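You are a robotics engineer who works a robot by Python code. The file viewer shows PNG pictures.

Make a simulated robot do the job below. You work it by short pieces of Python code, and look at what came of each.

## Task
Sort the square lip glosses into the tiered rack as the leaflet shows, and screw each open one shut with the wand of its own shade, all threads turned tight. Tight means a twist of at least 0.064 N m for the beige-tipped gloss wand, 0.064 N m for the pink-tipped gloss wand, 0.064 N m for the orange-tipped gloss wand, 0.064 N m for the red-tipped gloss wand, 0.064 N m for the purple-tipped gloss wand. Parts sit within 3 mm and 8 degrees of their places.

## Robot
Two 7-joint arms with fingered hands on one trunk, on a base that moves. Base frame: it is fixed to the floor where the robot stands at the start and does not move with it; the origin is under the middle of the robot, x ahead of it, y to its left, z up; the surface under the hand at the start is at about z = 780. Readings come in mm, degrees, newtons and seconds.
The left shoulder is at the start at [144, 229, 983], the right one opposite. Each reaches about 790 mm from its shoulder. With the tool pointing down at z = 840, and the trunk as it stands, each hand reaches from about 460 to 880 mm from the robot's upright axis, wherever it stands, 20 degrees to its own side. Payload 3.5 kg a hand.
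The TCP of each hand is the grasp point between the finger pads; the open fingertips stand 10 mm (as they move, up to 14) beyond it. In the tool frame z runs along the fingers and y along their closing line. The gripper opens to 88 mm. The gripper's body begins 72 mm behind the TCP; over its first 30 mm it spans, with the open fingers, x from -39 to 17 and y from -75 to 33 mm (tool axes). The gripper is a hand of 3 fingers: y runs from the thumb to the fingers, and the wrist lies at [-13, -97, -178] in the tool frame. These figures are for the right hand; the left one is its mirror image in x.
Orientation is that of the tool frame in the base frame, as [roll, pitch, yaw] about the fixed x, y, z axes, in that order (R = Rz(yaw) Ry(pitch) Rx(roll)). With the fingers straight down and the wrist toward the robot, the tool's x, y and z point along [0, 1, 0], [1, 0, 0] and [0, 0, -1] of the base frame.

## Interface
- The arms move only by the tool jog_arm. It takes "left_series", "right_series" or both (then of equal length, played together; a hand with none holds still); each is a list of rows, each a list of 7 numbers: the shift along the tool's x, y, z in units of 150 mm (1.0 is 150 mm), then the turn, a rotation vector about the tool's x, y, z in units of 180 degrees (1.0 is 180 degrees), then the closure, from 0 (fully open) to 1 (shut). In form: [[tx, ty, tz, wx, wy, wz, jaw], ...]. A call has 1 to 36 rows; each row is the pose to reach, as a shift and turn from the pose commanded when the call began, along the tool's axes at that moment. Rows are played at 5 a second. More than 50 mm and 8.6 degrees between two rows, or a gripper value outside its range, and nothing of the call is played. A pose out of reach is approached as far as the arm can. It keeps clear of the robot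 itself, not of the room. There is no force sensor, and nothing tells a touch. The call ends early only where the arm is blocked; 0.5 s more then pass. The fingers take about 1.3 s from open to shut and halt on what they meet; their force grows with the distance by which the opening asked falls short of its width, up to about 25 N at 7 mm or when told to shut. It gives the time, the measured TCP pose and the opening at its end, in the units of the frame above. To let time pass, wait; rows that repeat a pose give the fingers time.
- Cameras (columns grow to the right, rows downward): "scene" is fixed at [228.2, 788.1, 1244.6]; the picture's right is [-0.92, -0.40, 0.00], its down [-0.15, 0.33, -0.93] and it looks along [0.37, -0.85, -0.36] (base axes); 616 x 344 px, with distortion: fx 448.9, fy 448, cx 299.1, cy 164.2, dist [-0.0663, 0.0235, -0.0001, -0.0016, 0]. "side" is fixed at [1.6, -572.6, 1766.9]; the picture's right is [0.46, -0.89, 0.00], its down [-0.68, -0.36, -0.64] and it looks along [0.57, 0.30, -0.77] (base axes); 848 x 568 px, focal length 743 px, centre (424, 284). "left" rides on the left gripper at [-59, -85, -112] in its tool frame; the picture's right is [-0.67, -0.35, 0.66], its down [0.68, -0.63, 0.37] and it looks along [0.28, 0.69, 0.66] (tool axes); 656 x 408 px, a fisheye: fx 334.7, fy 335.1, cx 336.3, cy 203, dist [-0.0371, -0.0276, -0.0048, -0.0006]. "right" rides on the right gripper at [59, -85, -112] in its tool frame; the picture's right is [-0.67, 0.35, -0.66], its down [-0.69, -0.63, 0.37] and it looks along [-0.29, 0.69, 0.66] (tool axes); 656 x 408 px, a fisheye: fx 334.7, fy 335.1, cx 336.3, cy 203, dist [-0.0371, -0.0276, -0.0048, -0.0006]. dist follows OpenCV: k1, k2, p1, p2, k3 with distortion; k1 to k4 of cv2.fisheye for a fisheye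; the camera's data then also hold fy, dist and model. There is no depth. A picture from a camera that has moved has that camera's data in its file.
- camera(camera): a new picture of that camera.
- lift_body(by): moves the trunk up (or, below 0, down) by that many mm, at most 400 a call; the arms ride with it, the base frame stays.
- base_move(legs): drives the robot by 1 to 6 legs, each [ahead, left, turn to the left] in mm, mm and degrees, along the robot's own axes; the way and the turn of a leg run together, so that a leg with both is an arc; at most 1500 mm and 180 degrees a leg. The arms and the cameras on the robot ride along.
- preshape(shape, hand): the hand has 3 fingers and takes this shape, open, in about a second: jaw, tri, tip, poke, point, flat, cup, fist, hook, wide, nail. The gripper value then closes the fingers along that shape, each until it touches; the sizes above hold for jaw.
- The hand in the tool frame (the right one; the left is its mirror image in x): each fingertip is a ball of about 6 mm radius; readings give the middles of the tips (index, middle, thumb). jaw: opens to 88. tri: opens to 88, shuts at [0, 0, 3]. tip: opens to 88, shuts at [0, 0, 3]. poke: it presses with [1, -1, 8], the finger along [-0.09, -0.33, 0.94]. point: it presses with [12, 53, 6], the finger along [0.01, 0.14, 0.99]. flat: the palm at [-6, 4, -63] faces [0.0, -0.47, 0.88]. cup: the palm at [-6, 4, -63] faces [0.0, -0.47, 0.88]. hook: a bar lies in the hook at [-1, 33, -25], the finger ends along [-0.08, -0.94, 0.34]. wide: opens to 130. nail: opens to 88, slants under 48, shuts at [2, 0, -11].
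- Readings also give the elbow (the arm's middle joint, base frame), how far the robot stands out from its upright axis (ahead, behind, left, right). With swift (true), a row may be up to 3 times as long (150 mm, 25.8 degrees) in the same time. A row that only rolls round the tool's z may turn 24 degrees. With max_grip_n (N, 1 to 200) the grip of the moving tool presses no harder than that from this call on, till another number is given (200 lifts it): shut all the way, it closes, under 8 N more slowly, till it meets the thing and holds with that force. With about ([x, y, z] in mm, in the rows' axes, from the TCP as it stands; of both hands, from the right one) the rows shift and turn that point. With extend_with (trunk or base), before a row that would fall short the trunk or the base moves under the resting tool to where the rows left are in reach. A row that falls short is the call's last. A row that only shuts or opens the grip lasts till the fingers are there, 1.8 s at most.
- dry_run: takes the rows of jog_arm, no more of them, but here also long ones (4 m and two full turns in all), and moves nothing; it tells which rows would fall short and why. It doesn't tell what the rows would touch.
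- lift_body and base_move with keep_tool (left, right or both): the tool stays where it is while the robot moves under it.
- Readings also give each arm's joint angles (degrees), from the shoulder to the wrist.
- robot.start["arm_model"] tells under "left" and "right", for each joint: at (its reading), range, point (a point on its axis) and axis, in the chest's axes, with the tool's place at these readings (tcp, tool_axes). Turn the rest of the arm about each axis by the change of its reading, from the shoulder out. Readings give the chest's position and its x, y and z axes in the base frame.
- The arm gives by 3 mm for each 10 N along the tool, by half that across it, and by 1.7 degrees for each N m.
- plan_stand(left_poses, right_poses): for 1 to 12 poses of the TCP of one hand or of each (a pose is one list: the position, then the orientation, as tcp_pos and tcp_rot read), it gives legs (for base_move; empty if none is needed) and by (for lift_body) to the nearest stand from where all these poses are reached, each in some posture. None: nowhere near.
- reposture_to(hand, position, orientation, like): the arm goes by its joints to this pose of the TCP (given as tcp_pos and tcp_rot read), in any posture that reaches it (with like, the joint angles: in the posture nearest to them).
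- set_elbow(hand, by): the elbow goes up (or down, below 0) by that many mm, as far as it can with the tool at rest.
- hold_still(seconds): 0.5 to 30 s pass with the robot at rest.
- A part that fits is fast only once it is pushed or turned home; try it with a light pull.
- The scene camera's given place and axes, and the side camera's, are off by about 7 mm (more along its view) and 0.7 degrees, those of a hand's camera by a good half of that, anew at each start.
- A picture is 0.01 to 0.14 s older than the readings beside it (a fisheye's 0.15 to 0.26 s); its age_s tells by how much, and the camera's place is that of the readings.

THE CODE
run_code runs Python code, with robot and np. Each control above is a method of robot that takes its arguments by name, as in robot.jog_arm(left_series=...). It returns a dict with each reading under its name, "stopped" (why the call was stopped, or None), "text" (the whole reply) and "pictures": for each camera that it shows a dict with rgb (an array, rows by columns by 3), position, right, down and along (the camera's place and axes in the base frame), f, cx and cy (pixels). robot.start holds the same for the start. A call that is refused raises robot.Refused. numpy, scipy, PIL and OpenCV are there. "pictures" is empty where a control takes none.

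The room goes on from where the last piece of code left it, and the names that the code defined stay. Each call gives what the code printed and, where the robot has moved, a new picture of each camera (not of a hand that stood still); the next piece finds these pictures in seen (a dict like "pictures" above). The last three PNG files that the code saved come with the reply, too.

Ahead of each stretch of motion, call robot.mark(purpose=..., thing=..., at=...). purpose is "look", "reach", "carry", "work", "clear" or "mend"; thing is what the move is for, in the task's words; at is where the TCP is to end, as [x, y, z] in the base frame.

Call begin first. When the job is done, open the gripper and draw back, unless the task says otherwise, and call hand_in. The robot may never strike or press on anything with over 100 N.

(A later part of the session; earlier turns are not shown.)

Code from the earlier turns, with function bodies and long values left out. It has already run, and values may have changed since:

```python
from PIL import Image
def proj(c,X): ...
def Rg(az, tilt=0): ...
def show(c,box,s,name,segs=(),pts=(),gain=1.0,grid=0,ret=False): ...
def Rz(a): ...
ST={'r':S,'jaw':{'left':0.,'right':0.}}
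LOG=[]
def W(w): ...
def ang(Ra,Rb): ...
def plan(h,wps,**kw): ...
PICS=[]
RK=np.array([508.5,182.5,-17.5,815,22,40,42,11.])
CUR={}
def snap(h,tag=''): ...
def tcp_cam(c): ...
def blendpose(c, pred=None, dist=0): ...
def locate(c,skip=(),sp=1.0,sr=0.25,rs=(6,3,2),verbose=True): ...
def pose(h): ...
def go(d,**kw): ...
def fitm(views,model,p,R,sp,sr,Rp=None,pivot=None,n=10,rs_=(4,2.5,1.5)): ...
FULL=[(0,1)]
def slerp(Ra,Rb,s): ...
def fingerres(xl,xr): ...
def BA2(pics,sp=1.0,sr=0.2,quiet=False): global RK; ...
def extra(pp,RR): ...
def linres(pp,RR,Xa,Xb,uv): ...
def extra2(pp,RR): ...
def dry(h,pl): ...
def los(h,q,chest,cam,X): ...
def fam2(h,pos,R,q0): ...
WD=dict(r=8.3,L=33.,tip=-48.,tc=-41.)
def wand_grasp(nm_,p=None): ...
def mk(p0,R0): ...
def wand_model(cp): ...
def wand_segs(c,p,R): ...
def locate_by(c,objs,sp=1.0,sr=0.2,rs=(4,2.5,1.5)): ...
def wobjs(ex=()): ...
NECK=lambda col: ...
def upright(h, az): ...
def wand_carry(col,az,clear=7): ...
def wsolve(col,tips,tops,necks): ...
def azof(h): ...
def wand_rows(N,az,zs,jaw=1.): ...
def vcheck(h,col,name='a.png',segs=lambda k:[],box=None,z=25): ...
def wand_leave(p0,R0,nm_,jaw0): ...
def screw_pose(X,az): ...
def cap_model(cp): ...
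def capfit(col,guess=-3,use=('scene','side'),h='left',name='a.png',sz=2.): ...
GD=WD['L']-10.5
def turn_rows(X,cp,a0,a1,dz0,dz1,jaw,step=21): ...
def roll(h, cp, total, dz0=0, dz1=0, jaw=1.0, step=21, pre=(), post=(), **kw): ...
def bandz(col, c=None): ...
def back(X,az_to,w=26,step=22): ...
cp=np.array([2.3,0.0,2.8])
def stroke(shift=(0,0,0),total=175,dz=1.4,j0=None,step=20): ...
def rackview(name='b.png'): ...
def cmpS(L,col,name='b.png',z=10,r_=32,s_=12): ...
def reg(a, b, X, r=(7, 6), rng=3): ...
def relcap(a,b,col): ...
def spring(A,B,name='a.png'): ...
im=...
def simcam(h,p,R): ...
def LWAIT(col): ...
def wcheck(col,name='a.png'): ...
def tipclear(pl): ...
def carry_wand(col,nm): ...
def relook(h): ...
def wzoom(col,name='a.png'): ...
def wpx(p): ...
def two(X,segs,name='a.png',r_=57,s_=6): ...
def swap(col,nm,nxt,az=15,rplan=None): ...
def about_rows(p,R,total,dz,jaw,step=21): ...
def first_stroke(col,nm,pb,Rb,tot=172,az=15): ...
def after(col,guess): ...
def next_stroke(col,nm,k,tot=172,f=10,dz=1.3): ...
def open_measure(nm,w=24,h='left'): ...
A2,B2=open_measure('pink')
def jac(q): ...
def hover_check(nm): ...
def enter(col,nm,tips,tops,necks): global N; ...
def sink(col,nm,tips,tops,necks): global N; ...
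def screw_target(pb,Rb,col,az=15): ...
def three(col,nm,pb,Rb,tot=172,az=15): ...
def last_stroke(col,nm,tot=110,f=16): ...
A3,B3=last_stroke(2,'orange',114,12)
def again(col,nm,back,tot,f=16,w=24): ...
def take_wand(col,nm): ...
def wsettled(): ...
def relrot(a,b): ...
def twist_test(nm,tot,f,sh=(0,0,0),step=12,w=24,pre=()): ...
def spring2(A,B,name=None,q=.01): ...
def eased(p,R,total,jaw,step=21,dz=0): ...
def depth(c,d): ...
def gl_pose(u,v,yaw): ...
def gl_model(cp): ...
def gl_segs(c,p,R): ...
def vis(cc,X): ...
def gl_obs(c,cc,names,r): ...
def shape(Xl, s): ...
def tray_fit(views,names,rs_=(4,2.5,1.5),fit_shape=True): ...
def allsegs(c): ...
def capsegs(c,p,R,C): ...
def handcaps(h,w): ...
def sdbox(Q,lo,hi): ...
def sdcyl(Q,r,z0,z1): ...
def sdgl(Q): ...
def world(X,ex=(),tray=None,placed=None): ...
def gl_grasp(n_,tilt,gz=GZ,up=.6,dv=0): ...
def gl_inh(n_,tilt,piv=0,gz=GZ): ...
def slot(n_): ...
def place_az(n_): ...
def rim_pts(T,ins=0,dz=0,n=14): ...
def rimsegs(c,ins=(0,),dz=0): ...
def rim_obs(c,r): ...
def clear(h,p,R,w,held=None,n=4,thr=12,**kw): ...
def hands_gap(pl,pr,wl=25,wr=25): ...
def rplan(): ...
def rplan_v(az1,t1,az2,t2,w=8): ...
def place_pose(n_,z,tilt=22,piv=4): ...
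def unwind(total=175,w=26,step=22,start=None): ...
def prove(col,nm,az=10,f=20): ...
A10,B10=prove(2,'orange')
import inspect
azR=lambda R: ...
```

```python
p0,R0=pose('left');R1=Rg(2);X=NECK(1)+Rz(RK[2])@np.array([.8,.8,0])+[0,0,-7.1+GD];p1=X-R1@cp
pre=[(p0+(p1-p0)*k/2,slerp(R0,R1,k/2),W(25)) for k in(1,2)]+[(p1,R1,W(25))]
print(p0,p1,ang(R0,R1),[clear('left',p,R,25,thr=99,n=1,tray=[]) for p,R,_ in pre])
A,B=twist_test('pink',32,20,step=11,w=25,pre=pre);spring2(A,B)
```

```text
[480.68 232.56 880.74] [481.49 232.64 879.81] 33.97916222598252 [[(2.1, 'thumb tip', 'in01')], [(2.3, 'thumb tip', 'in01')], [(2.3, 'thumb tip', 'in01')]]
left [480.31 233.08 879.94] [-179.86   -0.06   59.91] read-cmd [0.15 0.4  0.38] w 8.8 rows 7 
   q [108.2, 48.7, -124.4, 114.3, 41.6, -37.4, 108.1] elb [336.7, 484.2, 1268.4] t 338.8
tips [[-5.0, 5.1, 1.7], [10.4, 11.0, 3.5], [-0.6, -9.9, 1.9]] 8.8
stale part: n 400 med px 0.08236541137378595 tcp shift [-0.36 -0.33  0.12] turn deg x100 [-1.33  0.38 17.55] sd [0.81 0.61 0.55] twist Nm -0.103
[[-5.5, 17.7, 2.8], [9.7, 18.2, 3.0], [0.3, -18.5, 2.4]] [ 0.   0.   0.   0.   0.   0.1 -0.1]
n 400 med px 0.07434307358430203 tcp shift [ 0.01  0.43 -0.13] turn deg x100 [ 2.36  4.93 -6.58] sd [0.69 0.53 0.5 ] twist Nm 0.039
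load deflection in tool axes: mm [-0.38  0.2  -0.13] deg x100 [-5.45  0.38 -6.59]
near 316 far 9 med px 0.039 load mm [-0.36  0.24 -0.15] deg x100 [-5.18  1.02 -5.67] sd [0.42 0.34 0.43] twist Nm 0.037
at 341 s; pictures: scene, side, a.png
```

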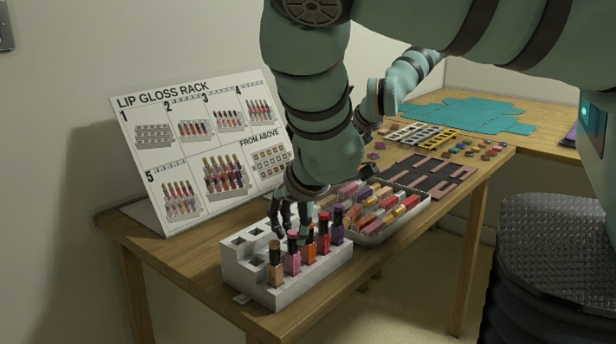

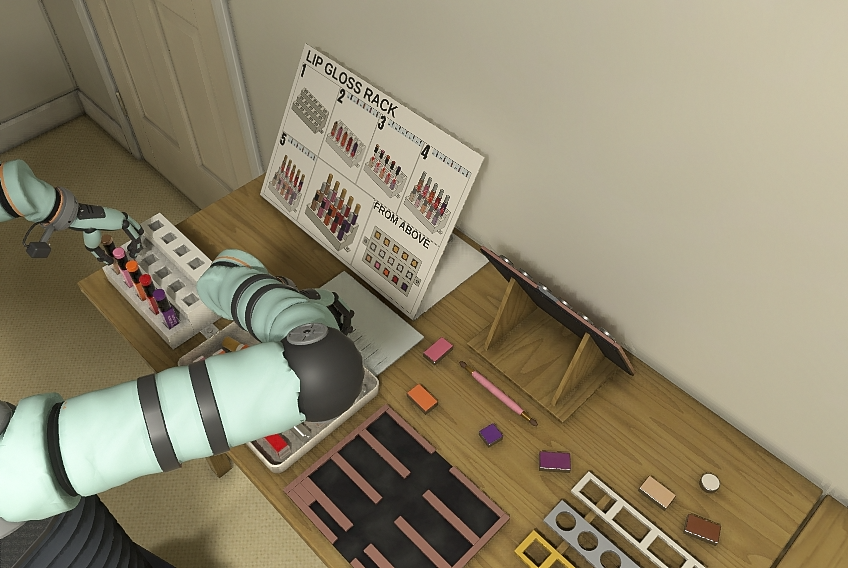

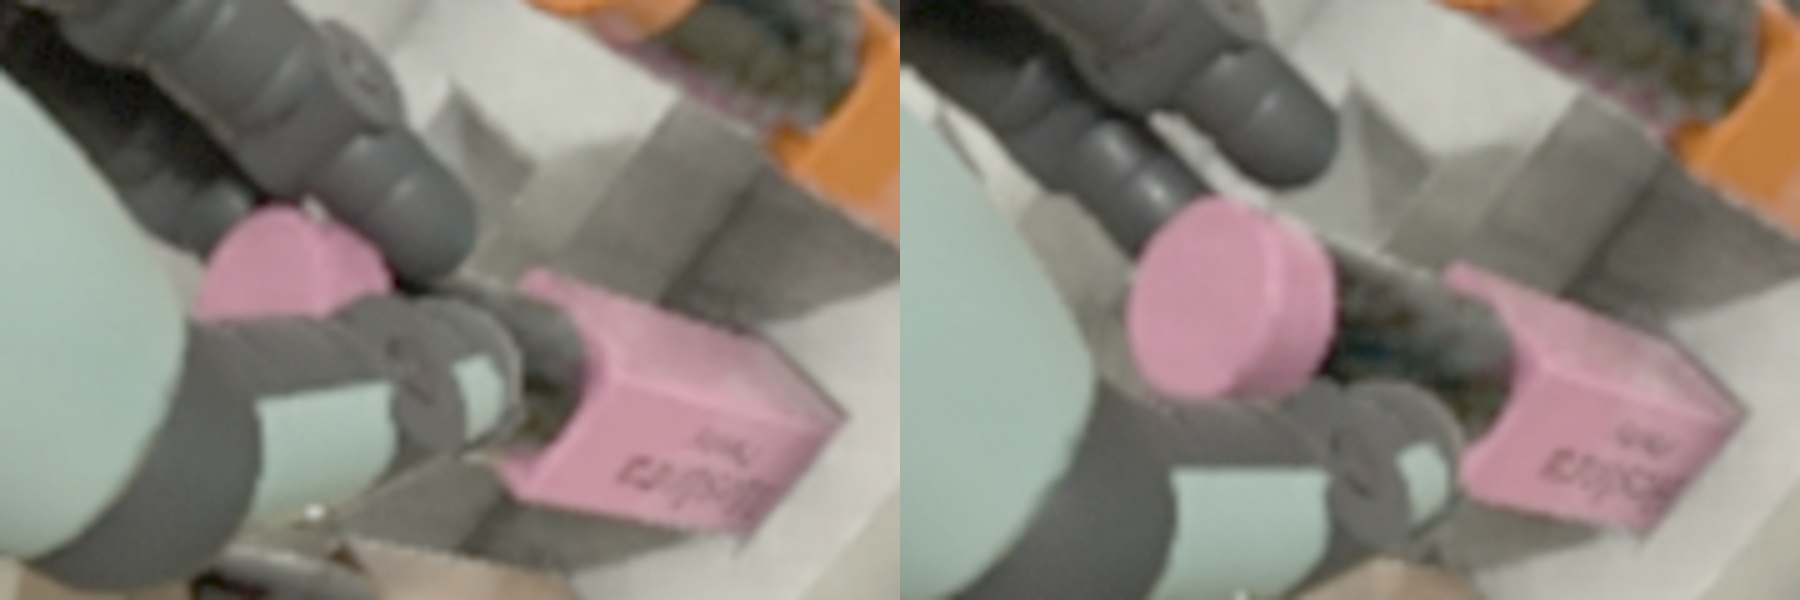

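```python
def again(col,nm,tot=32,f=20,az=2,off=(.8,.8)):
    p0,R0=pose('left');R1=Rg(az);X=NECK(col)+Rz(RK[2])@np.array([*off,0])+[0,0,-7.1+GD];p1=X-R1@cp
    pre=[(p0+(p1-p0)*k/2,slerp(R0,R1,k/2),W(25)) for k in(1,2)]+[(p1,R1,W(25))]
    A,B=twist_test(nm,tot,f,step=tot/3+.1,w=25,pre=pre);spring2(A,B);return A,B
PK=[(A,B)];A,B=again(1,'pink',34,az=4);PK.append((A,B))
```

```text
left [479.76 231.95 879.71] [-179.89   -0.07   59.89] read-cmd [-1.5  -2.99 -0.29] w 9.7 rows 7 
   q [107.7, 48.2, -124.4, 114.1, 40.8, -37.6, 109.0] elb [337.9, 479.7, 1268.8] t 343.7
tips [[-3.3, 0.0, 0.5], [9.1, 11.0, 2.8], [-1.9, -6.6, 0.0]] 7.0
stale part: n 400 med px 0.07819351123623619 tcp shift [-0.1  -0.71 -0.16] turn deg x100 [  5.35  -7.44 -48.77] sd [0.76 0.6  0.52] twist Nm 0.287
[[-4.4, 19.3, 2.4], [8.9, 18.6, 2.6], [-0.1, -19.3, 3.2]] [ 0.1  0.  -0.1  0.1  0.2 -0.1  0.1]
n 400 med px 0.143528682534928 tcp shift [0.61 1.81 0.36] turn deg x100 [ 5.98  5.28 12.06] sd [1.07 0.85 0.65] twist Nm -0.071
load deflection in tool axes: mm [-1.87  0.4   0.36] deg x100 [-7.62 -2.46 12.04]
near 310 far 10 med px 0.047 load mm [-1.56  0.4   0.04] deg x100 [-2.09 -4.92 19.28] sd [0.49 0.67 0.44] twist Nm -0.107
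at 346 s; pictures: scene, side, a.png
```

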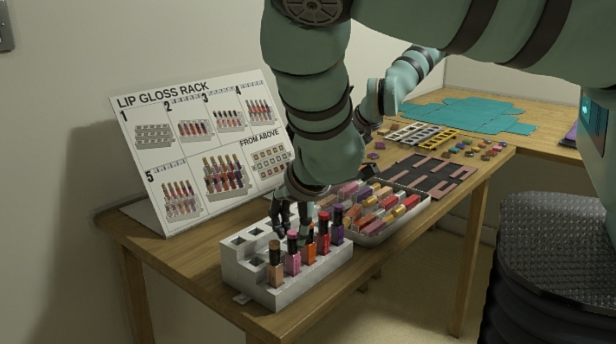

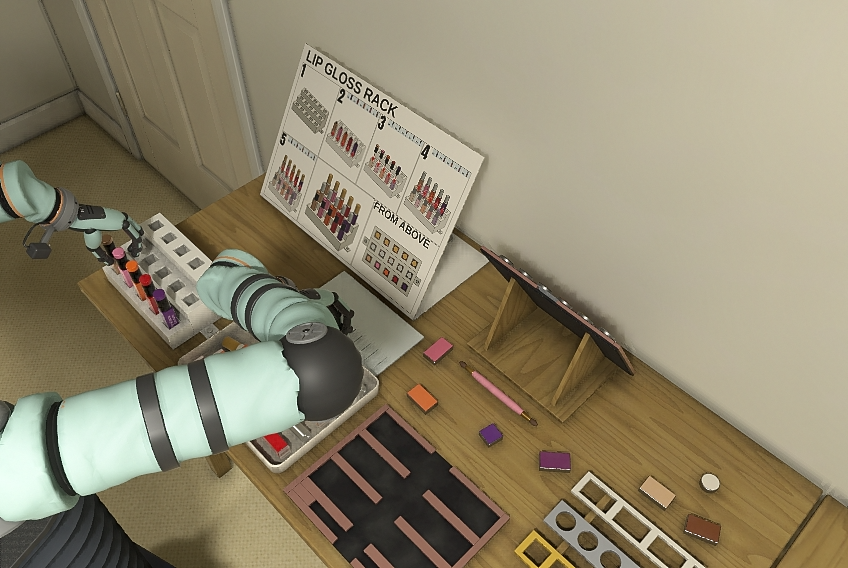

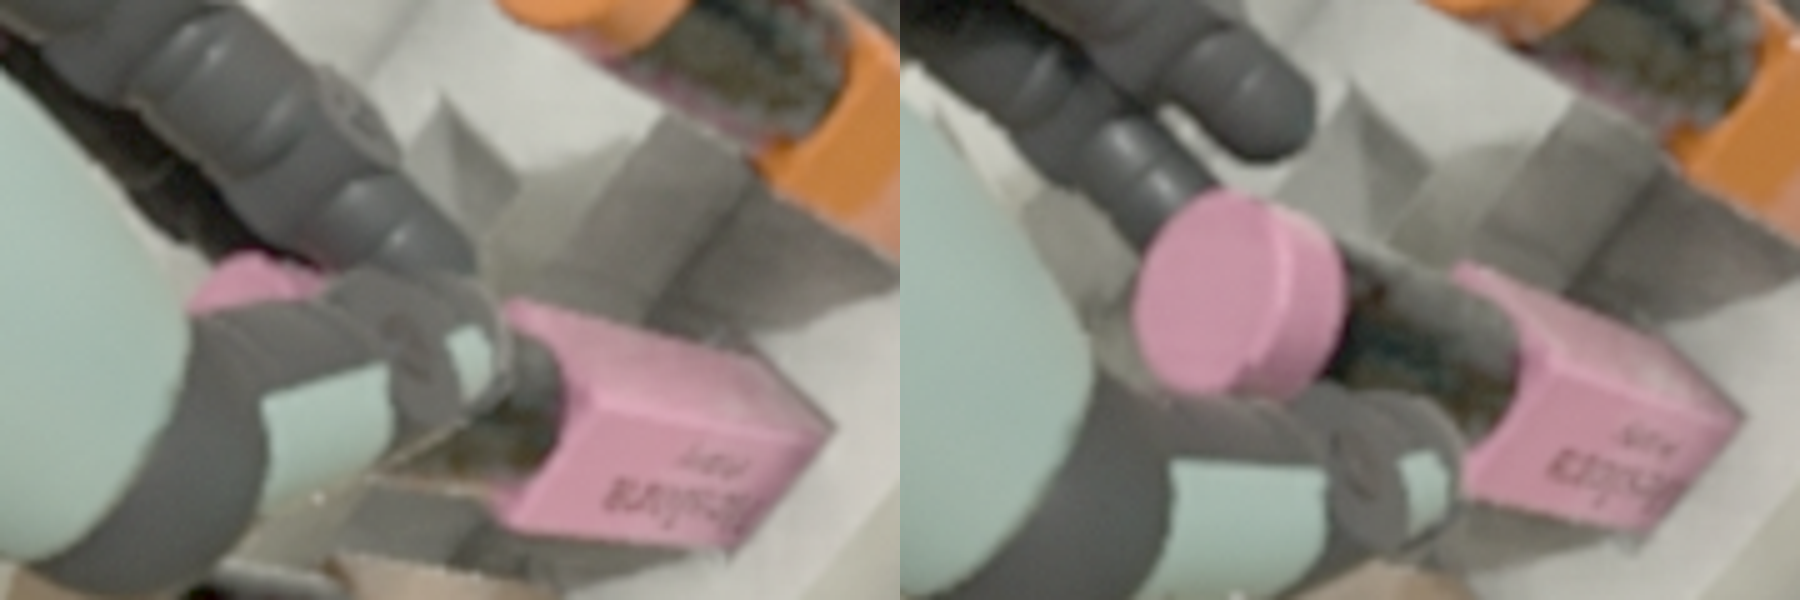

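```python
isp=lambda x:isinstance(x,dict) and 'rgb' in x
for k,v in list(globals().items()):
    if isinstance(v,(list,tuple)) and len(v) and isp(v[0]): print(k,len(v),np.round(v[0].get('tcp',[0])[0],1) if 'tcp' in v[0] else '',v[0].get('t'),v[0].get('tag'))
print([(i,c.get('tag')) for i,c in enumerate(PICS)][-50:])
```

```text
L 4 [454.6 160.6 878.7] None 
A4 4 [465.1 198.8 880.5] None 
b 4 [457.6 159.8 879.8] None 
PICS 126 [628.3 128.7 908. ] None hover pink
a 4 [456.4 159.8 879.1] None 
B 4 [479.9 232.8 880.2] None 
use 16 [628.3 128.7 908. ] None hover pink
Vw 6 [ 467.4  -20.1 1097.1] None None
VW 10 [586.3 -84.  820.7] None hover purple
A 4 [478.6 230.3 880.7] None 
A2 4 [476.6 235.3 880.1] None 
B2 4 [476.8 235.7 880.2] None 
A3 4 [464.9 198.6 880.7] None 
B3 4 [464.5 199.7 880.8] None 
B4 4 [464.2 200.  878.6] None 
A5 4 [490.6 271.  878.3] None 
B5 4 [489.7 273.4 879.7] None 
A6 4 [454.6 160.6 878.7] None 
B6 4 [454.2 161.9 879.1] None 
A7 4 [456.4 159.8 879.1] None 
B7 4 [457.6 159.8 879.8] None 
A8 4 [455.9 157.6 878.8] None 
B8 4 [456.1 157.7 880.1] None 
A9 4 [442.6 119.2 879.6] None 
B9 4 [442.9 119.5 879.9] None 
A10 4 [467.6 198.  880.4] None 
B10 4 [468.  196.9 878.8] None 
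[(76, 'wand released'), (77, 'over orange cap'), (78, 'over orange cap'), (79, 'orange s1'), (80, 'orange s2'), (81, 'orange s3'), (82, 'orange last'), (83, 'orange again'), (84, 'over beige again'), (85, 'beige again'), (86, 'hover red'), (87, 'red wand held'), (88, 'red wand held'), (89, 'wand over red'), (90, 'relook'), (91, 'red entering'), (92, 'relook'), (93, 'red down'), (94, 'relook'), (95, 'wand released'), (96, 'over red cap'), (97, 'over red cap'), (98, 'red s1'), (99, 'red s2'), (100, 'red s3'), (101, 'red last'), (102, 'red test'), (103, 'red back'), (104, 'red test'), (105, 'hover purple'), (106, 'purple wand held'), (107, 'purple wand held'), (108, 'wand over purple'), (109, 'relook'), (110, 'purple entering'), (111, 'relook'), (112, 'purple down'), (113, 'relook'), (114, 'wand released'), (115, 'over purple cap'), (116, 'over purple cap'), (117, 'purple s1'), (118, 'purple s2'), (119, 'purple s3'), (120, 'purple s3.5'), (121, 'purple test'), (122, 'orange test'), (123, 'pink test'), (124, 'pink test'), (125, 'pink test')]
at 346 s; pictures: none, as the robot has not moved
```

```python
for n in range(2,11):
    print(n,np.round(globals()['A%d'%n][-1]['tcp'][0]),globals()['A%d'%n][-1]['tips'],end=' ');spring2(globals()['A%d'%n],globals()['B%d'%n])
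from scipy.ndimage import map_coordinates
def unwrap(L,col,sk=FULL):
    c=L[-1];cc=locate(c,skip=sk,verbose=False)
    import io,contextlib
    with contextlib.redirect_stdout(io.StringIO()): pb,Rb=fitm([(c,cc)],cap_model,NECK(col)+[.5,.5,-6.8],np.eye(3),(1.2,1.2,.5),(.7,.7,.01),n=4,pivot=(0,0,-5))
    I=np.mean([k['rgb'] for k in L],0);ph=np.radians(np.arange(0,360,1.));z=np.arange(WD['Lb']-.5,.5,-.25)
    P,Z=np.meshgrid(ph,z);N=np.stack([np.cos(P),np.sin(P),0*P],-1);X=pb+(N*WD['r']+Z[...,None]*[0,0,1])@Rb.T
    uv=proj(cc,X.reshape(-1,3));v=cc['position']-X;v/=np.linalg.norm(v,axis=-1,keepdims=True);ok=(v*N).sum(-1)>.12
    return np.stack([map_coordinates(I[...,k],uv[:,::-1].T,order=1).reshape(P.shape) for k in range(3)],-1)*ok[...,None]
print(WD)
Ls=[[PICS[80]],B3,[PICS[122]],B10,[PICS[123]],PK[0][1],PK[1][1]]
im=np.vstack([unwrap(L,1) for L in Ls]);Image.fromarray(np.clip(im*3.2,0,255).astype(np.uint8)).resize((1440,im.shape[0]*2),Image.BICUBIC).save('a.png')
```

```text
2 [477. 235. 880.] [[-5.1, 3.9, 1.7], [9.9, 10.1, 4.2], [-4.2, -10.4, 0.6]] near 237 far 65 med px 0.137 load mm [0.48 0.44 0.31] deg x100 [-12.22  12.12 -65.54] sd [0.58 0.54 0.5 ] twist Nm 0.392
3 [465. 199. 881.] [[-5.1, 9.6, 2.6], [10.3, 11.5, 3.3], [-2.4, -9.9, 2.2]] near 200 far 55 med px 0.105 load mm [-0.17  0.58  0.39] deg x100 [-16.22   0.13   6.36] sd [0.62 0.8  0.46] twist Nm -0.029
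4 [465. 199. 880.] [[-5.4, 14.8, 4.8], [9.5, 2.2, 0.4], [-13.0, -1.5, -1.2]] near 212 far 59 med px 0.144 load mm [ 1.29  0.01 -0.22] deg x100 [ -6.76  33.29 -69.91] sd [0.58 0.8  0.67] twist Nm 0.411
5 [491. 271. 878.] [[-5.2, 4.0, 2.5], [10.9, 6.6, 2.4], [-6.8, -3.3, 0.1]] near 316 far 13 med px 0.046 load mm [-1.14  1.24  0.91] deg x100 [ 13.07   8.65 -59.44] sd [0.56 0.58 0.22] twist Nm 0.369
6 [455. 161. 879.] [[-8.9, 12.3, 4.1], [9.3, 2.1, 0.0], [-5.9, -10.0, 1.0]] near 134 far 50 med px 0.163 load mm [ 1.46 -0.43 -0.58] deg x100 [-2.01  0.82 -3.77] sd [0.95 0.94 0.92] twist Nm 0.016
7 [456. 160. 879.] [[-6.0, 10.9, 3.2], [10.2, 8.0, 3.0], [-3.0, -11.8, 1.9]] near 134 far 49 med px 0.103 load mm [0.4  0.98 0.51] deg x100 [ -2.76   2.59 -10.55] sd [0.77 0.73 0.23] twist Nm 0.077
8 [456. 158. 879.] [[-5.4, 7.6, 3.6], [9.3, 9.6, 3.0], [-4.5, -11.1, 1.5]] near 506 far 11 med px 0.054 load mm [-0.55 -0.01  0.53] deg x100 [ -1.34  -0.05 -14.77] sd [0.37 0.64 0.63] twist Nm 0.087
9 [443. 119. 880.] [[-5.7, 8.4, 2.0], [9.8, 11.7, 2.9], [-4.1, -8.3, 2.3]] near 575 far 5 med px 0.044 load mm [-0.26 -0.24  0.33] deg x100 [ -1.33   4.61 -15.57] sd [0.29 0.32 0.18] twist Nm 0.088
10 [468. 198. 880.] [[-8.2, 8.4, 3.6], [8.7, 7.4, 3.1], [-4.4, -12.4, 1.6]] near 418 far 7 med px 0.053 load mm [ 0.31  0.49 -0.48] deg x100 [-10.    10.51 -19.  ] sd [0.51 0.67 0.59] twist Nm 0.119
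{'r': 8.15, 'L': 34.5, 'tip': -50.0, 'tc': -43.0, 'rb': 8.7, 'Lb': 28.0}
Traceback (most recent call last):
  File "code162", line 14, in <module>
    im=np.vstack([unwrap(L,1) for L in Ls]);Image.fromarray(np.clip(im*3.2,0,255).astype(np.uint8)).resize((1440,im.shape[0]*2),Image.BICUBIC).save('a.png')
                  ~~~~~~^^^^^
  File "code162", line 7, in unwrap
    with contextlib.redirect_stdout(io.StringIO()): pb,Rb=fitm([(c,cc)],cap_model,NECK(col)+[.5,.5,-6.8],np.eye(3),(1.2,1.2,.5),(.7,.7,.01),n=4,pivot=(0,0,-5))
                                                          ~~~~^^^^^^^^^^^^^^^^^^^^^^^^^^^^^^^^^^^^^^^^^^^^^^^^^^^^^^^^^^^^^^^^^^^^^^^^^^^^^^^^^^^^^^^^^^^^^^^^^
  File "code33", line 10, in fitm
    res.sort(key=lambda a:a[0]);print('fit',res[0][3],'costs',[round(a[0],1) for a in res[:4]]);return res[0][1],res[0][2]
                                            ~~~^^^
IndexError: list index out of range
at 346 s; pictures: none, as the robot has not moved
```

```python
import io,contextlib
def unwrap(L,col,sk=FULL):
    c=L[-1];cc=locate(c,skip=sk,verbose=False);pb,Rb=NECK(col)+[.5,.5,-6.8],np.eye(3)
    try:
        with contextlib.redirect_stdout(io.StringIO()): pb,Rb=fitm([(c,cc)],cap_model,pb,Rb,(1.2,1.2,.5),(.7,.7,.01),n=4,pivot=(0,0,-5))
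    except Exception as e: print('nofit')
    I=np.mean([k['rgb'] for k in L],0);ph=np.radians(np.arange(0,360,1.));z=np.arange(WD['Lb']-.5,.5,-.25)
    P,Z=np.meshgrid(ph,z);N=np.stack([np.cos(P),np.sin(P),0*P],-1);X=pb+(N*WD['r']+Z[...,None]*[0,0,1])@Rb.T
    uv=proj(cc,X.reshape(-1,3));v=cc['position']-X;v/=np.linalg.norm(v,axis=-1,keepdims=True);ok=(v*N).sum(-1)>.12
    return np.stack([map_coordinates(I[...,k],uv[:,::-1].T,order=1).reshape(P.shape) for k in range(3)],-1)*ok[...,None]
Ls=[B2,B3,B10,PK[0][1],PK[1][1]]
UW=[unwrap(L,1) for L in Ls];im=np.vstack(UW)[:,90:300];Image.fromarray(np.clip(im*3.2,0,255).astype(np.uint8)).resize((840,im.shape[0]*2),Image.BICUBIC).save('a.png')
```

```text
at 346 s; pictures: a.png
```

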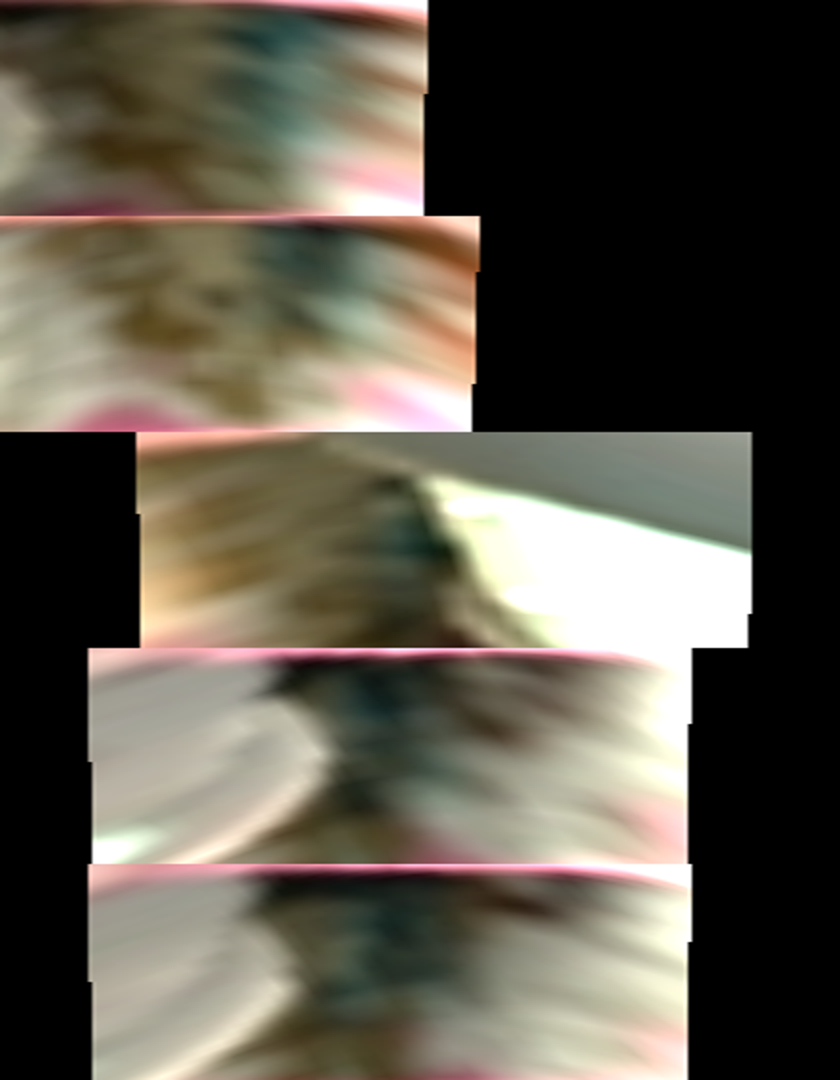

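```python
def firm(nm,pre,tot=38,f=20,sh=3.2):
    p,R,_=pre[-1];rows=list(pre)+[(p,R,1.)]
    for k,(pp,RR,j) in enumerate(about_rows(p,R,tot,0,1.,tot/3+.1)): rows.append((pp+RR[:,0]*sh*[.6,1,1][k],RR,j))
    robot.mark(purpose='work',thing=nm+'-tipped gloss wand',at=list(rows[-1][0]))
    r=go({'left':rows},max_grip_n=f,tag=nm+' test');S=CUR['left']
    r=robot.hold_still(seconds=.5);ST['r']=r;print('tips',r['left_fingertips'],r['left_grip_width']);c=snap('left');blendpose(c,tcp_cam(S),0)
    A,B=open_measure(nm,25);o=Image.new('RGB',(1800,600))
    for k,c in enumerate([A[-1],B[-1]]): o.paste(show(c,(260,205,440,325),5,'',gain=1.8,ret=True),(900*k,0))
    o.save('a.png');spring2(A,B);return A,B
c=snap('left');blendpose(c);locate(c,skip=FULL);pb,Rb=capfit(1,-6.8,name='b.png',sz=1.)
p0,R0=pose('left');R1=Rg(6);X=pb+Rb[:,2]*GD;X[2]=NECK(1)[2]-7.1+GD;p1=X-R1@cp;print(p0,p1)
pre=[(p0+(p1-p0)*k/2,slerp(R0,R1,k/2),W(25)) for k in(1,2)]+[(p1,R1,W(25))]
A,B=firm('pink',pre);PK.append((A,B))
```

```text
locate n 35 in 25 rms px 0.42 shift from first guess [ 0.42 -0.34 -0.9  -0.03 -0.05  0.01]
locate n 35 in 25 rms px 0.42 shift from first guess [ 0.42 -0.34 -0.9  -0.03 -0.05  0.01]
fit n 96/120 in 77 x [ 0.44  0.27 -0.42  0.1   0.36 -0.  ] sd [0.39 0.28 0.33 0.54 0.73 0.01] costs [np.float64(50.6), np.float64(51.2), np.float64(51.2), np.float64(51.2)]
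cap foot - neck top [ 0.37  0.39 -7.22] lean [ 0.36 -0.1 ]
[479.4  232.06 879.34] [481.27 232.35 879.81]
left [481.56 235.63 879.9 ] [179.84   0.03  58.19] read-cmd [0.14 0.67 0.26] w 9.1 rows 7 
   q [106.9, 50.3, -123.3, 114.2, 40.5, -36.2, 105.4] elb [332.8, 487.9, 1262.4] t 348.7
tips [[0.5, 11.3, 3.4], [9.4, 10.0, 2.5], [-6.6, -8.1, 1.8]] 9.2
[[-5.3, 18.7, 2.8], [8.8, 17.9, 2.9], [-0.3, -19.7, 1.9]] [ 0.   0.  -0.1  0.  -0.1  0.2 -0.1]
n 400 med px 0.07738575785735691 tcp shift [ 0.13  0.41 -0.18] turn deg x100 [ -1.24   5.59 -16.64] sd [0.71 0.61 0.55] twist Nm 0.098
load deflection in tool axes: mm [-0.41  0.1  -0.18] deg x100 [ -4.14   4.1  -16.61]
near 338 far 11 med px 0.044 load mm [-0.4   0.14 -0.21] deg x100 [ -3.65   4.54 -15.43] sd [0.33 0.4  0.36] twist Nm 0.093
at 351 s; pictures: scene, left, side, b.png, a.png
```

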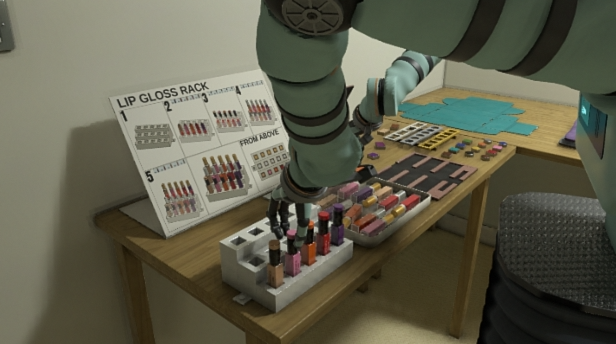

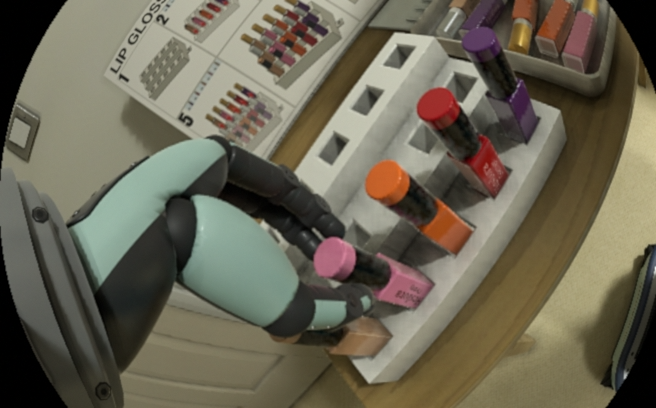

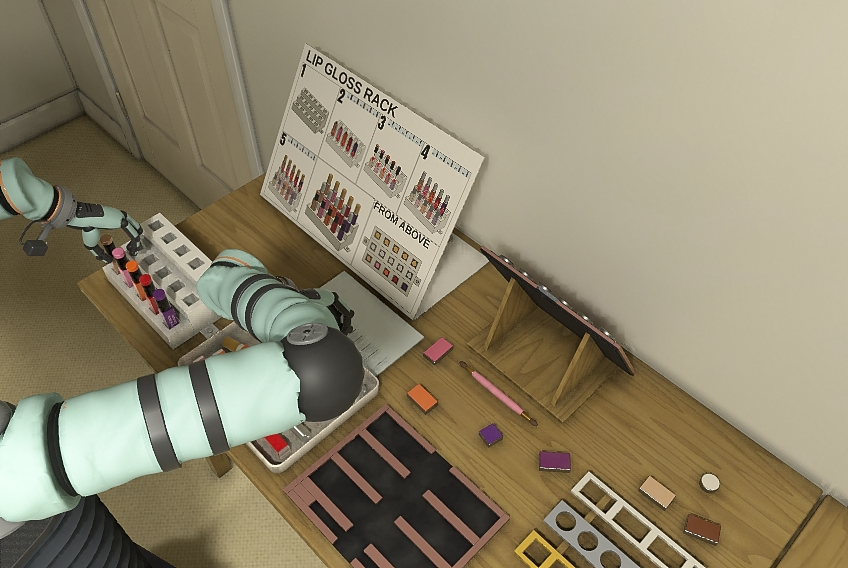

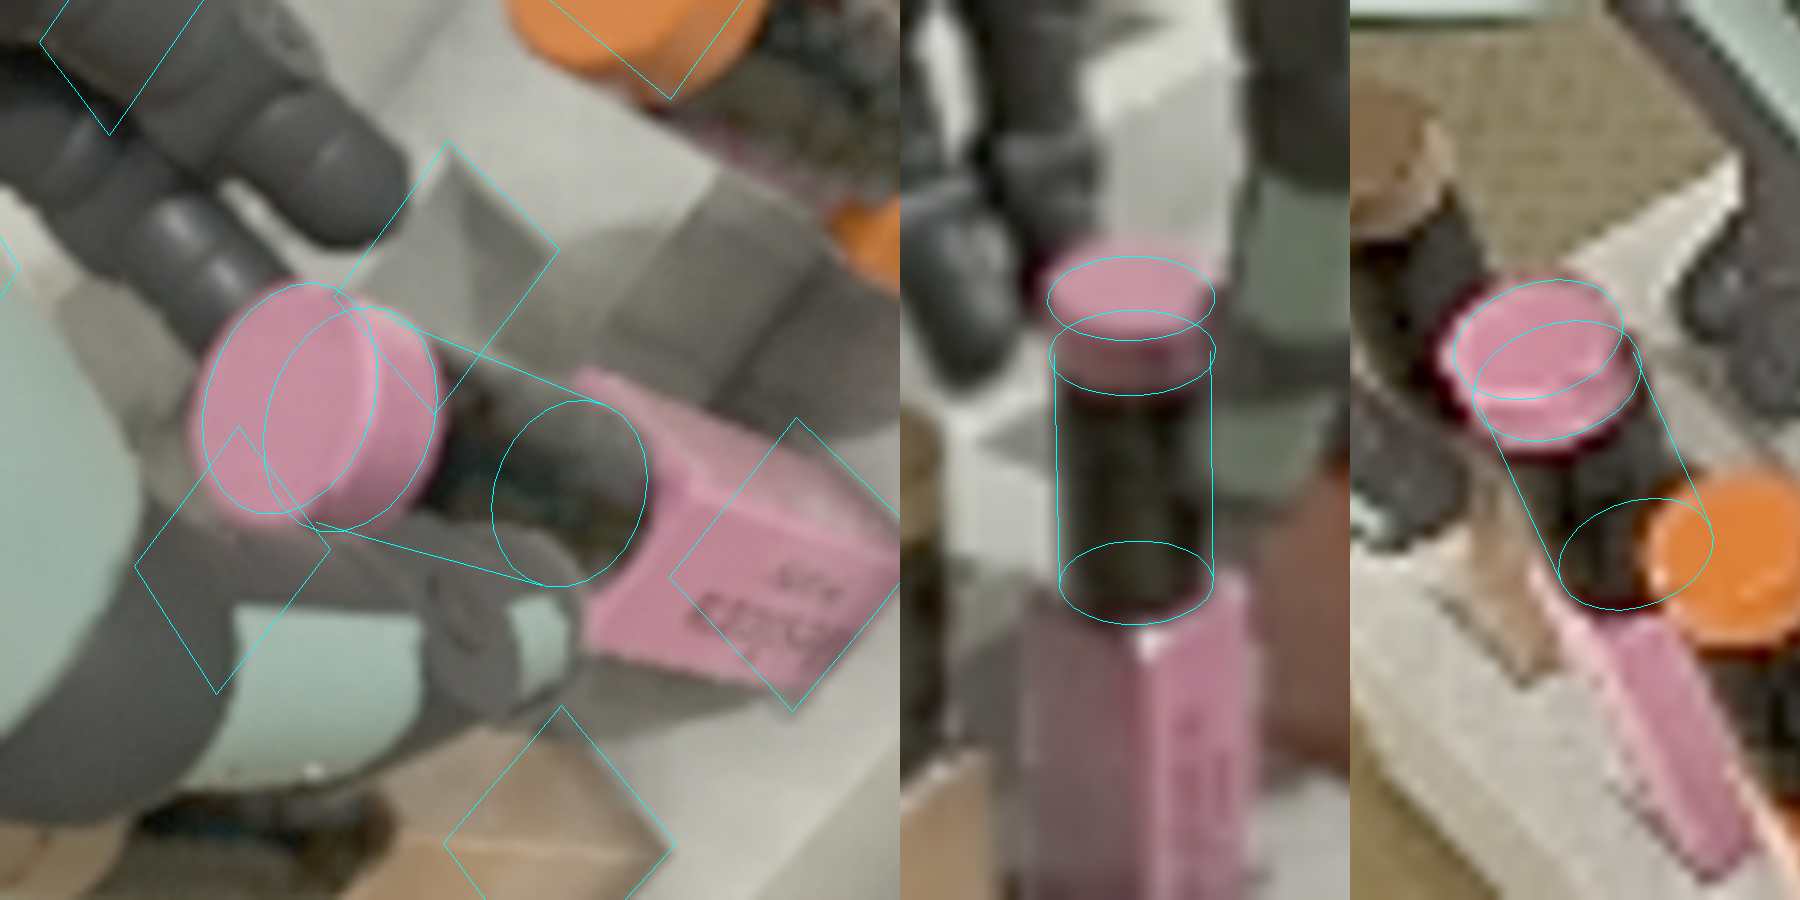

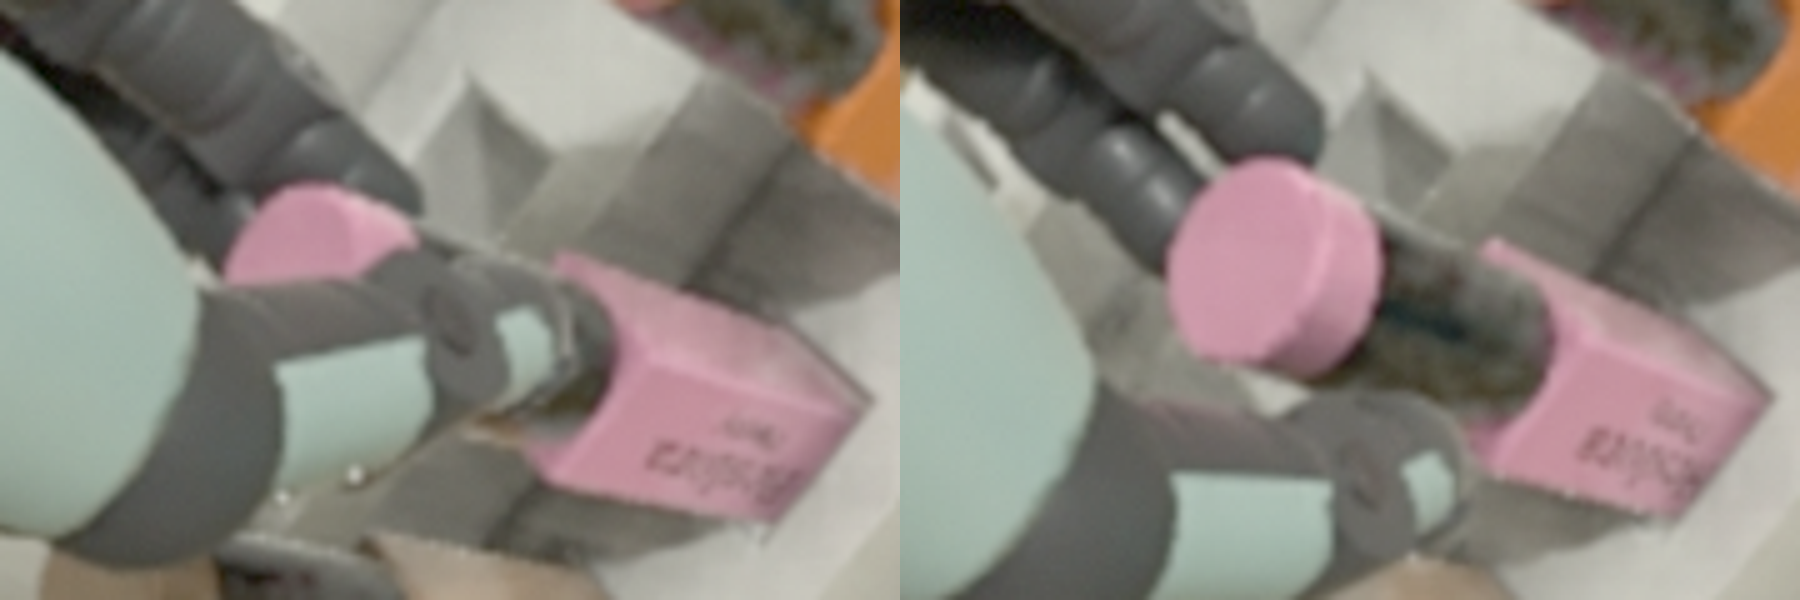

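```python
locate(CUR['left'],skip=FULL);pb,Rb=capfit(0,-7,name='b.png',sz=1.,use=('scene','side'))
p0,R0=pose('left');R1=Rg(6);X=NECK(0)+Rz(RK[2])@np.array([.6,.5,0])+[0,0,-7.1+GD];p1=X-R1@cp
pre=plan('left',[(p0+[0,0,24],slerp(R0,R1,.1),None,16),(p1+[0,0,25],slerp(R0,R1,.95),None,26),(p1,R1,None,13)],blend=7,w=8.2)
print('clearance',[min([c_[0] for c_ in clear('left',p,R,25,thr=99,n=1,tray=[])]) for p,R,_ in pre],X-pb)
```

```text
locate n 36 in 26 rms px 0.37 shift from first guess [-0.1  -0.71 -0.62 -0.15 -0.01  0.  ]
locate n 36 in 26 rms px 0.37 shift from first guess [-0.1  -0.71 -0.62 -0.15 -0.01  0.  ]
fit n 80/120 in 72 x [ 1.05  0.69  0.13 -0.2  -0.17 -0.  ] sd [0.39 0.47 0.35 0.82 0.77 0.01] costs [np.float64(56.0), np.float64(56.0), np.float64(56.0), np.float64(56.1)]
cap foot - neck top [ 0.77  0.98 -6.87] lean [-0.17  0.2 ]
clearance [2.6, 5.9, 10.2, 12.8, 9.9, 10.6, 4.2, 2.6, 2.6] [-0.31 -0.41 23.77]
at 351 s; pictures: b.png
```

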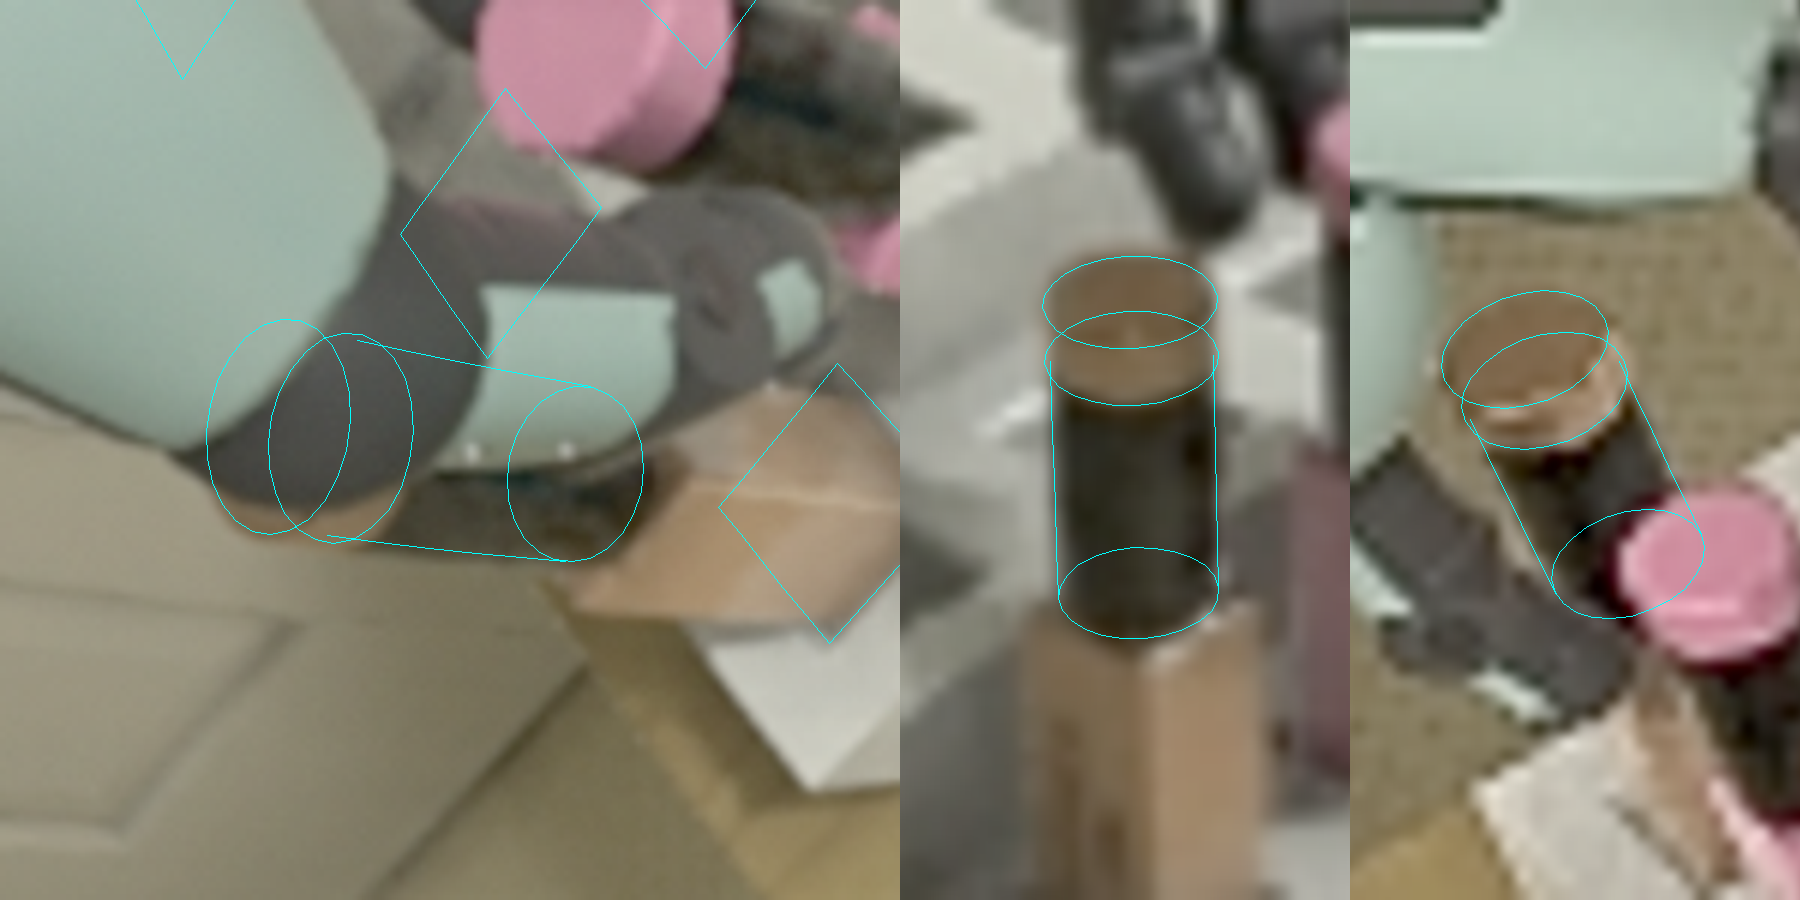

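```python
A,B=firm('beige',pre);BG=[(A,B)]
```

```text
left [493.07 273.41 880.24] [-179.83   -0.13   58.13] read-cmd [-1.61 -0.09  1.19] w 7.5 rows 13 
   q [109.0, 53.8, -128.6, 112.7, 36.8, -28.9, 103.0] elb [324.0, 504.8, 1274.0] t 354.6
tips [[-4.5, 2.5, 1.2], [5.2, 12.1, 3.5], [-2.4, -5.5, -0.9]] 8.3
[[-5.1, 18.9, 2.9], [9.1, 18.9, 4.4], [-0.7, -18.6, 3.1]] [ 0.2  0.1 -0.2 -0.2  0.1  0.3 -0.3]
n 400 med px 0.2778219879167665 tcp shift [1.59 2.62 0.69] turn deg x100 [  9.01  15.53 -22.23] sd [1.27 0.95 0.8 ] twist Nm 0.131
load deflection in tool axes: mm [-3.07  0.04  0.68] deg x100 [-17.91   0.4  -22.27]
near 267 far 17 med px 0.054 load mm [-2.48  0.24 -0.01] deg x100 [-4.75 -0.68 -7.98] sd [0.6  0.32 0.48] twist Nm 0.051
at 357 s; pictures: scene, left, side, a.png
```

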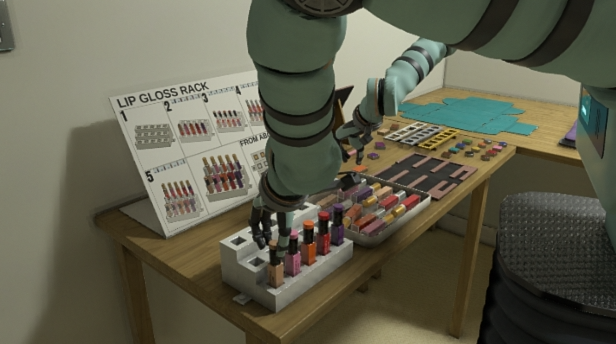

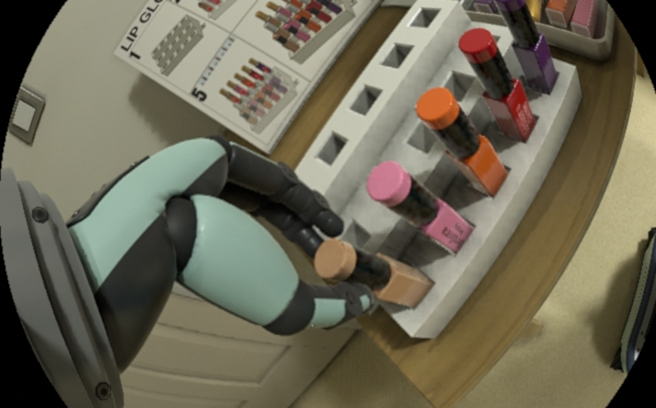

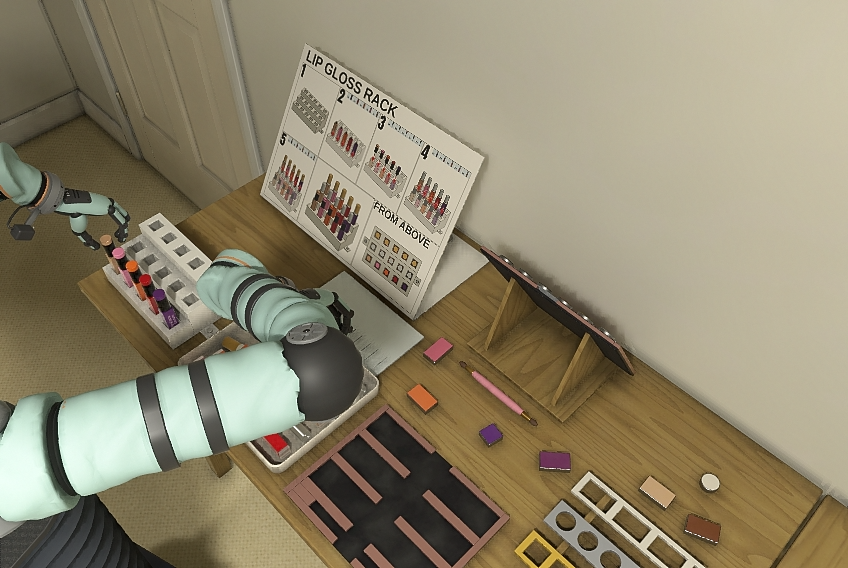

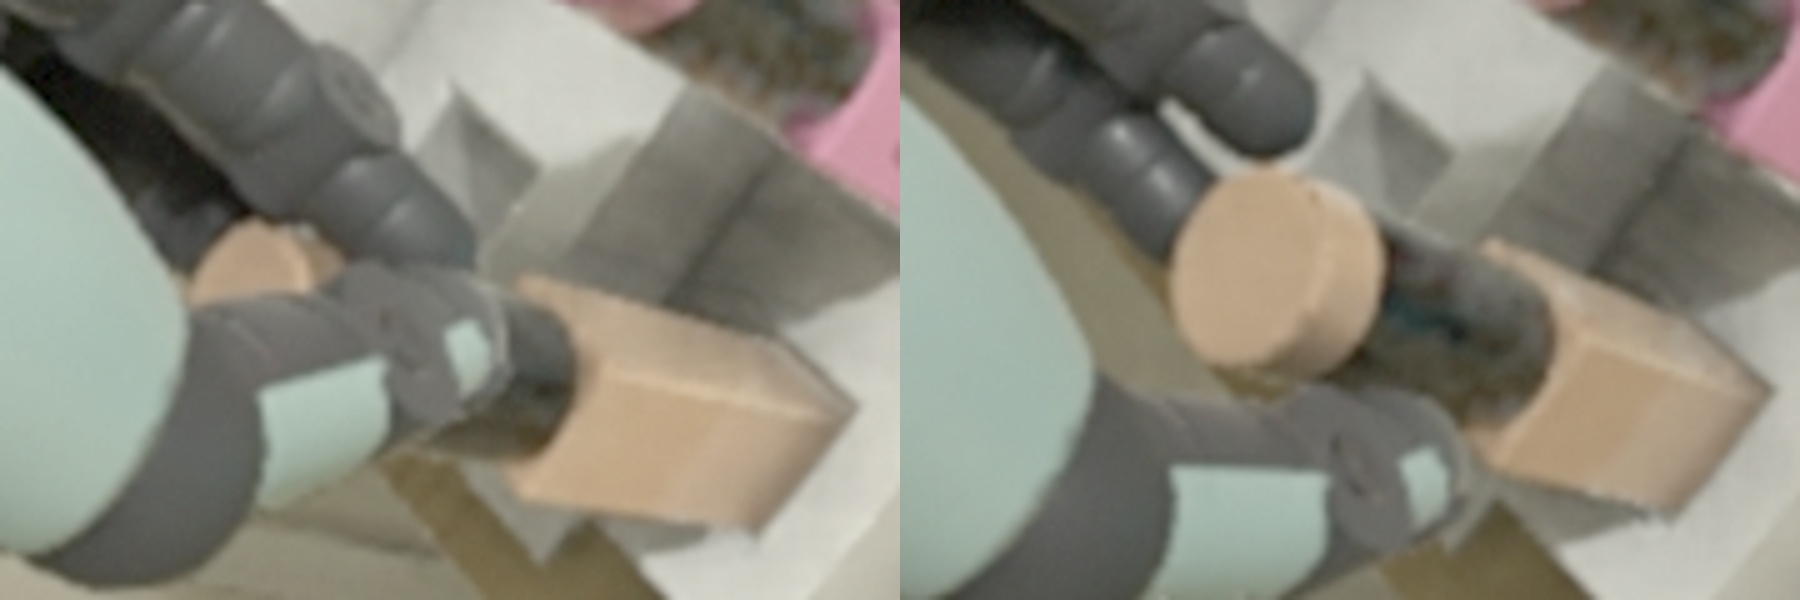

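```python
c=snap('left');blendpose(c);locate(c,skip=FULL);pb,Rb=capfit(0,-6.9,name='b.png',sz=1.)
p0,R0=pose('left');X=pb+Rb[:,2]*GD;X[2]=NECK(0)[2]-7.1+GD;print('cap in hand now',R0.T@(X-p0))
R1=Rg(4);p1=X-R1@np.array([.2,0,cp[2]]);print(p0,p1)
pre=[(p0+(p1-p0)*k/2,slerp(R0,R1,k/2),W(25)) for k in(1,2)]+[(p1,R1,W(25))]
A,B=firm('beige',pre,tot=36,sh=.6);BG.append((A,B))
```

```text
locate n 41 in 30 rms px 0.38 shift from first guess [-0.18  0.17 -0.32 -0.08 -0.1   0.09]
locate n 41 in 30 rms px 0.38 shift from first guess [-0.18  0.17 -0.32 -0.08 -0.1   0.09]
fit n 97/120 in 81 x [ 0.12  0.34 -0.18 -0.11  0.06  0.  ] sd [0.37 0.28 0.31 0.55 0.71 0.01] costs [np.float64(46.5), np.float64(46.5), np.float64(46.5), np.float64(46.5)]
cap foot - neck top [ 0.01  0.37 -7.08] lean [0.06 0.11]
cap in hand now [-0.97  0.02  3.33]
[493.09 273.59 880.35] [492.6  272.58 879.81]
left [491.53 273.08 879.95] [179.96  -0.09  57.97] read-cmd [-0.04 -1.07  0.41] w 8.3 rows 7 
   q [108.7, 54.7, -127.5, 113.5, 37.5, -29.6, 101.7] elb [324.3, 508.4, 1268.7] t 360.0
tips [[-5.2, 9.3, 2.9], [9.7, 10.9, 4.0], [0.6, -10.8, 2.6]] 8.9
[[-4.8, 18.0, 2.6], [9.3, 19.0, 3.3], [0.3, -18.6, 1.3]] [ 0.   0.1 -0.1  0.  -0.1  0.2 -0.2]
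n 400 med px 0.09068853117699405 tcp shift [ 0.28  0.53 -0.15] turn deg x100 [  0.73  -0.25 -12.61] sd [0.72 0.6  0.53] twist Nm 0.074
load deflection in tool axes: mm [-0.59  0.04 -0.15] deg x100 [ -0.13  -0.73 -12.61]
near 264 far 25 med px 0.032 load mm [-0.53  0.13 -0.05] deg x100 [ -1.72  -0.81 -10.77] sd [0.31 0.32 0.4 ] twist Nm 0.065
at 362 s; pictures: scene, side, b.png, a.png
```

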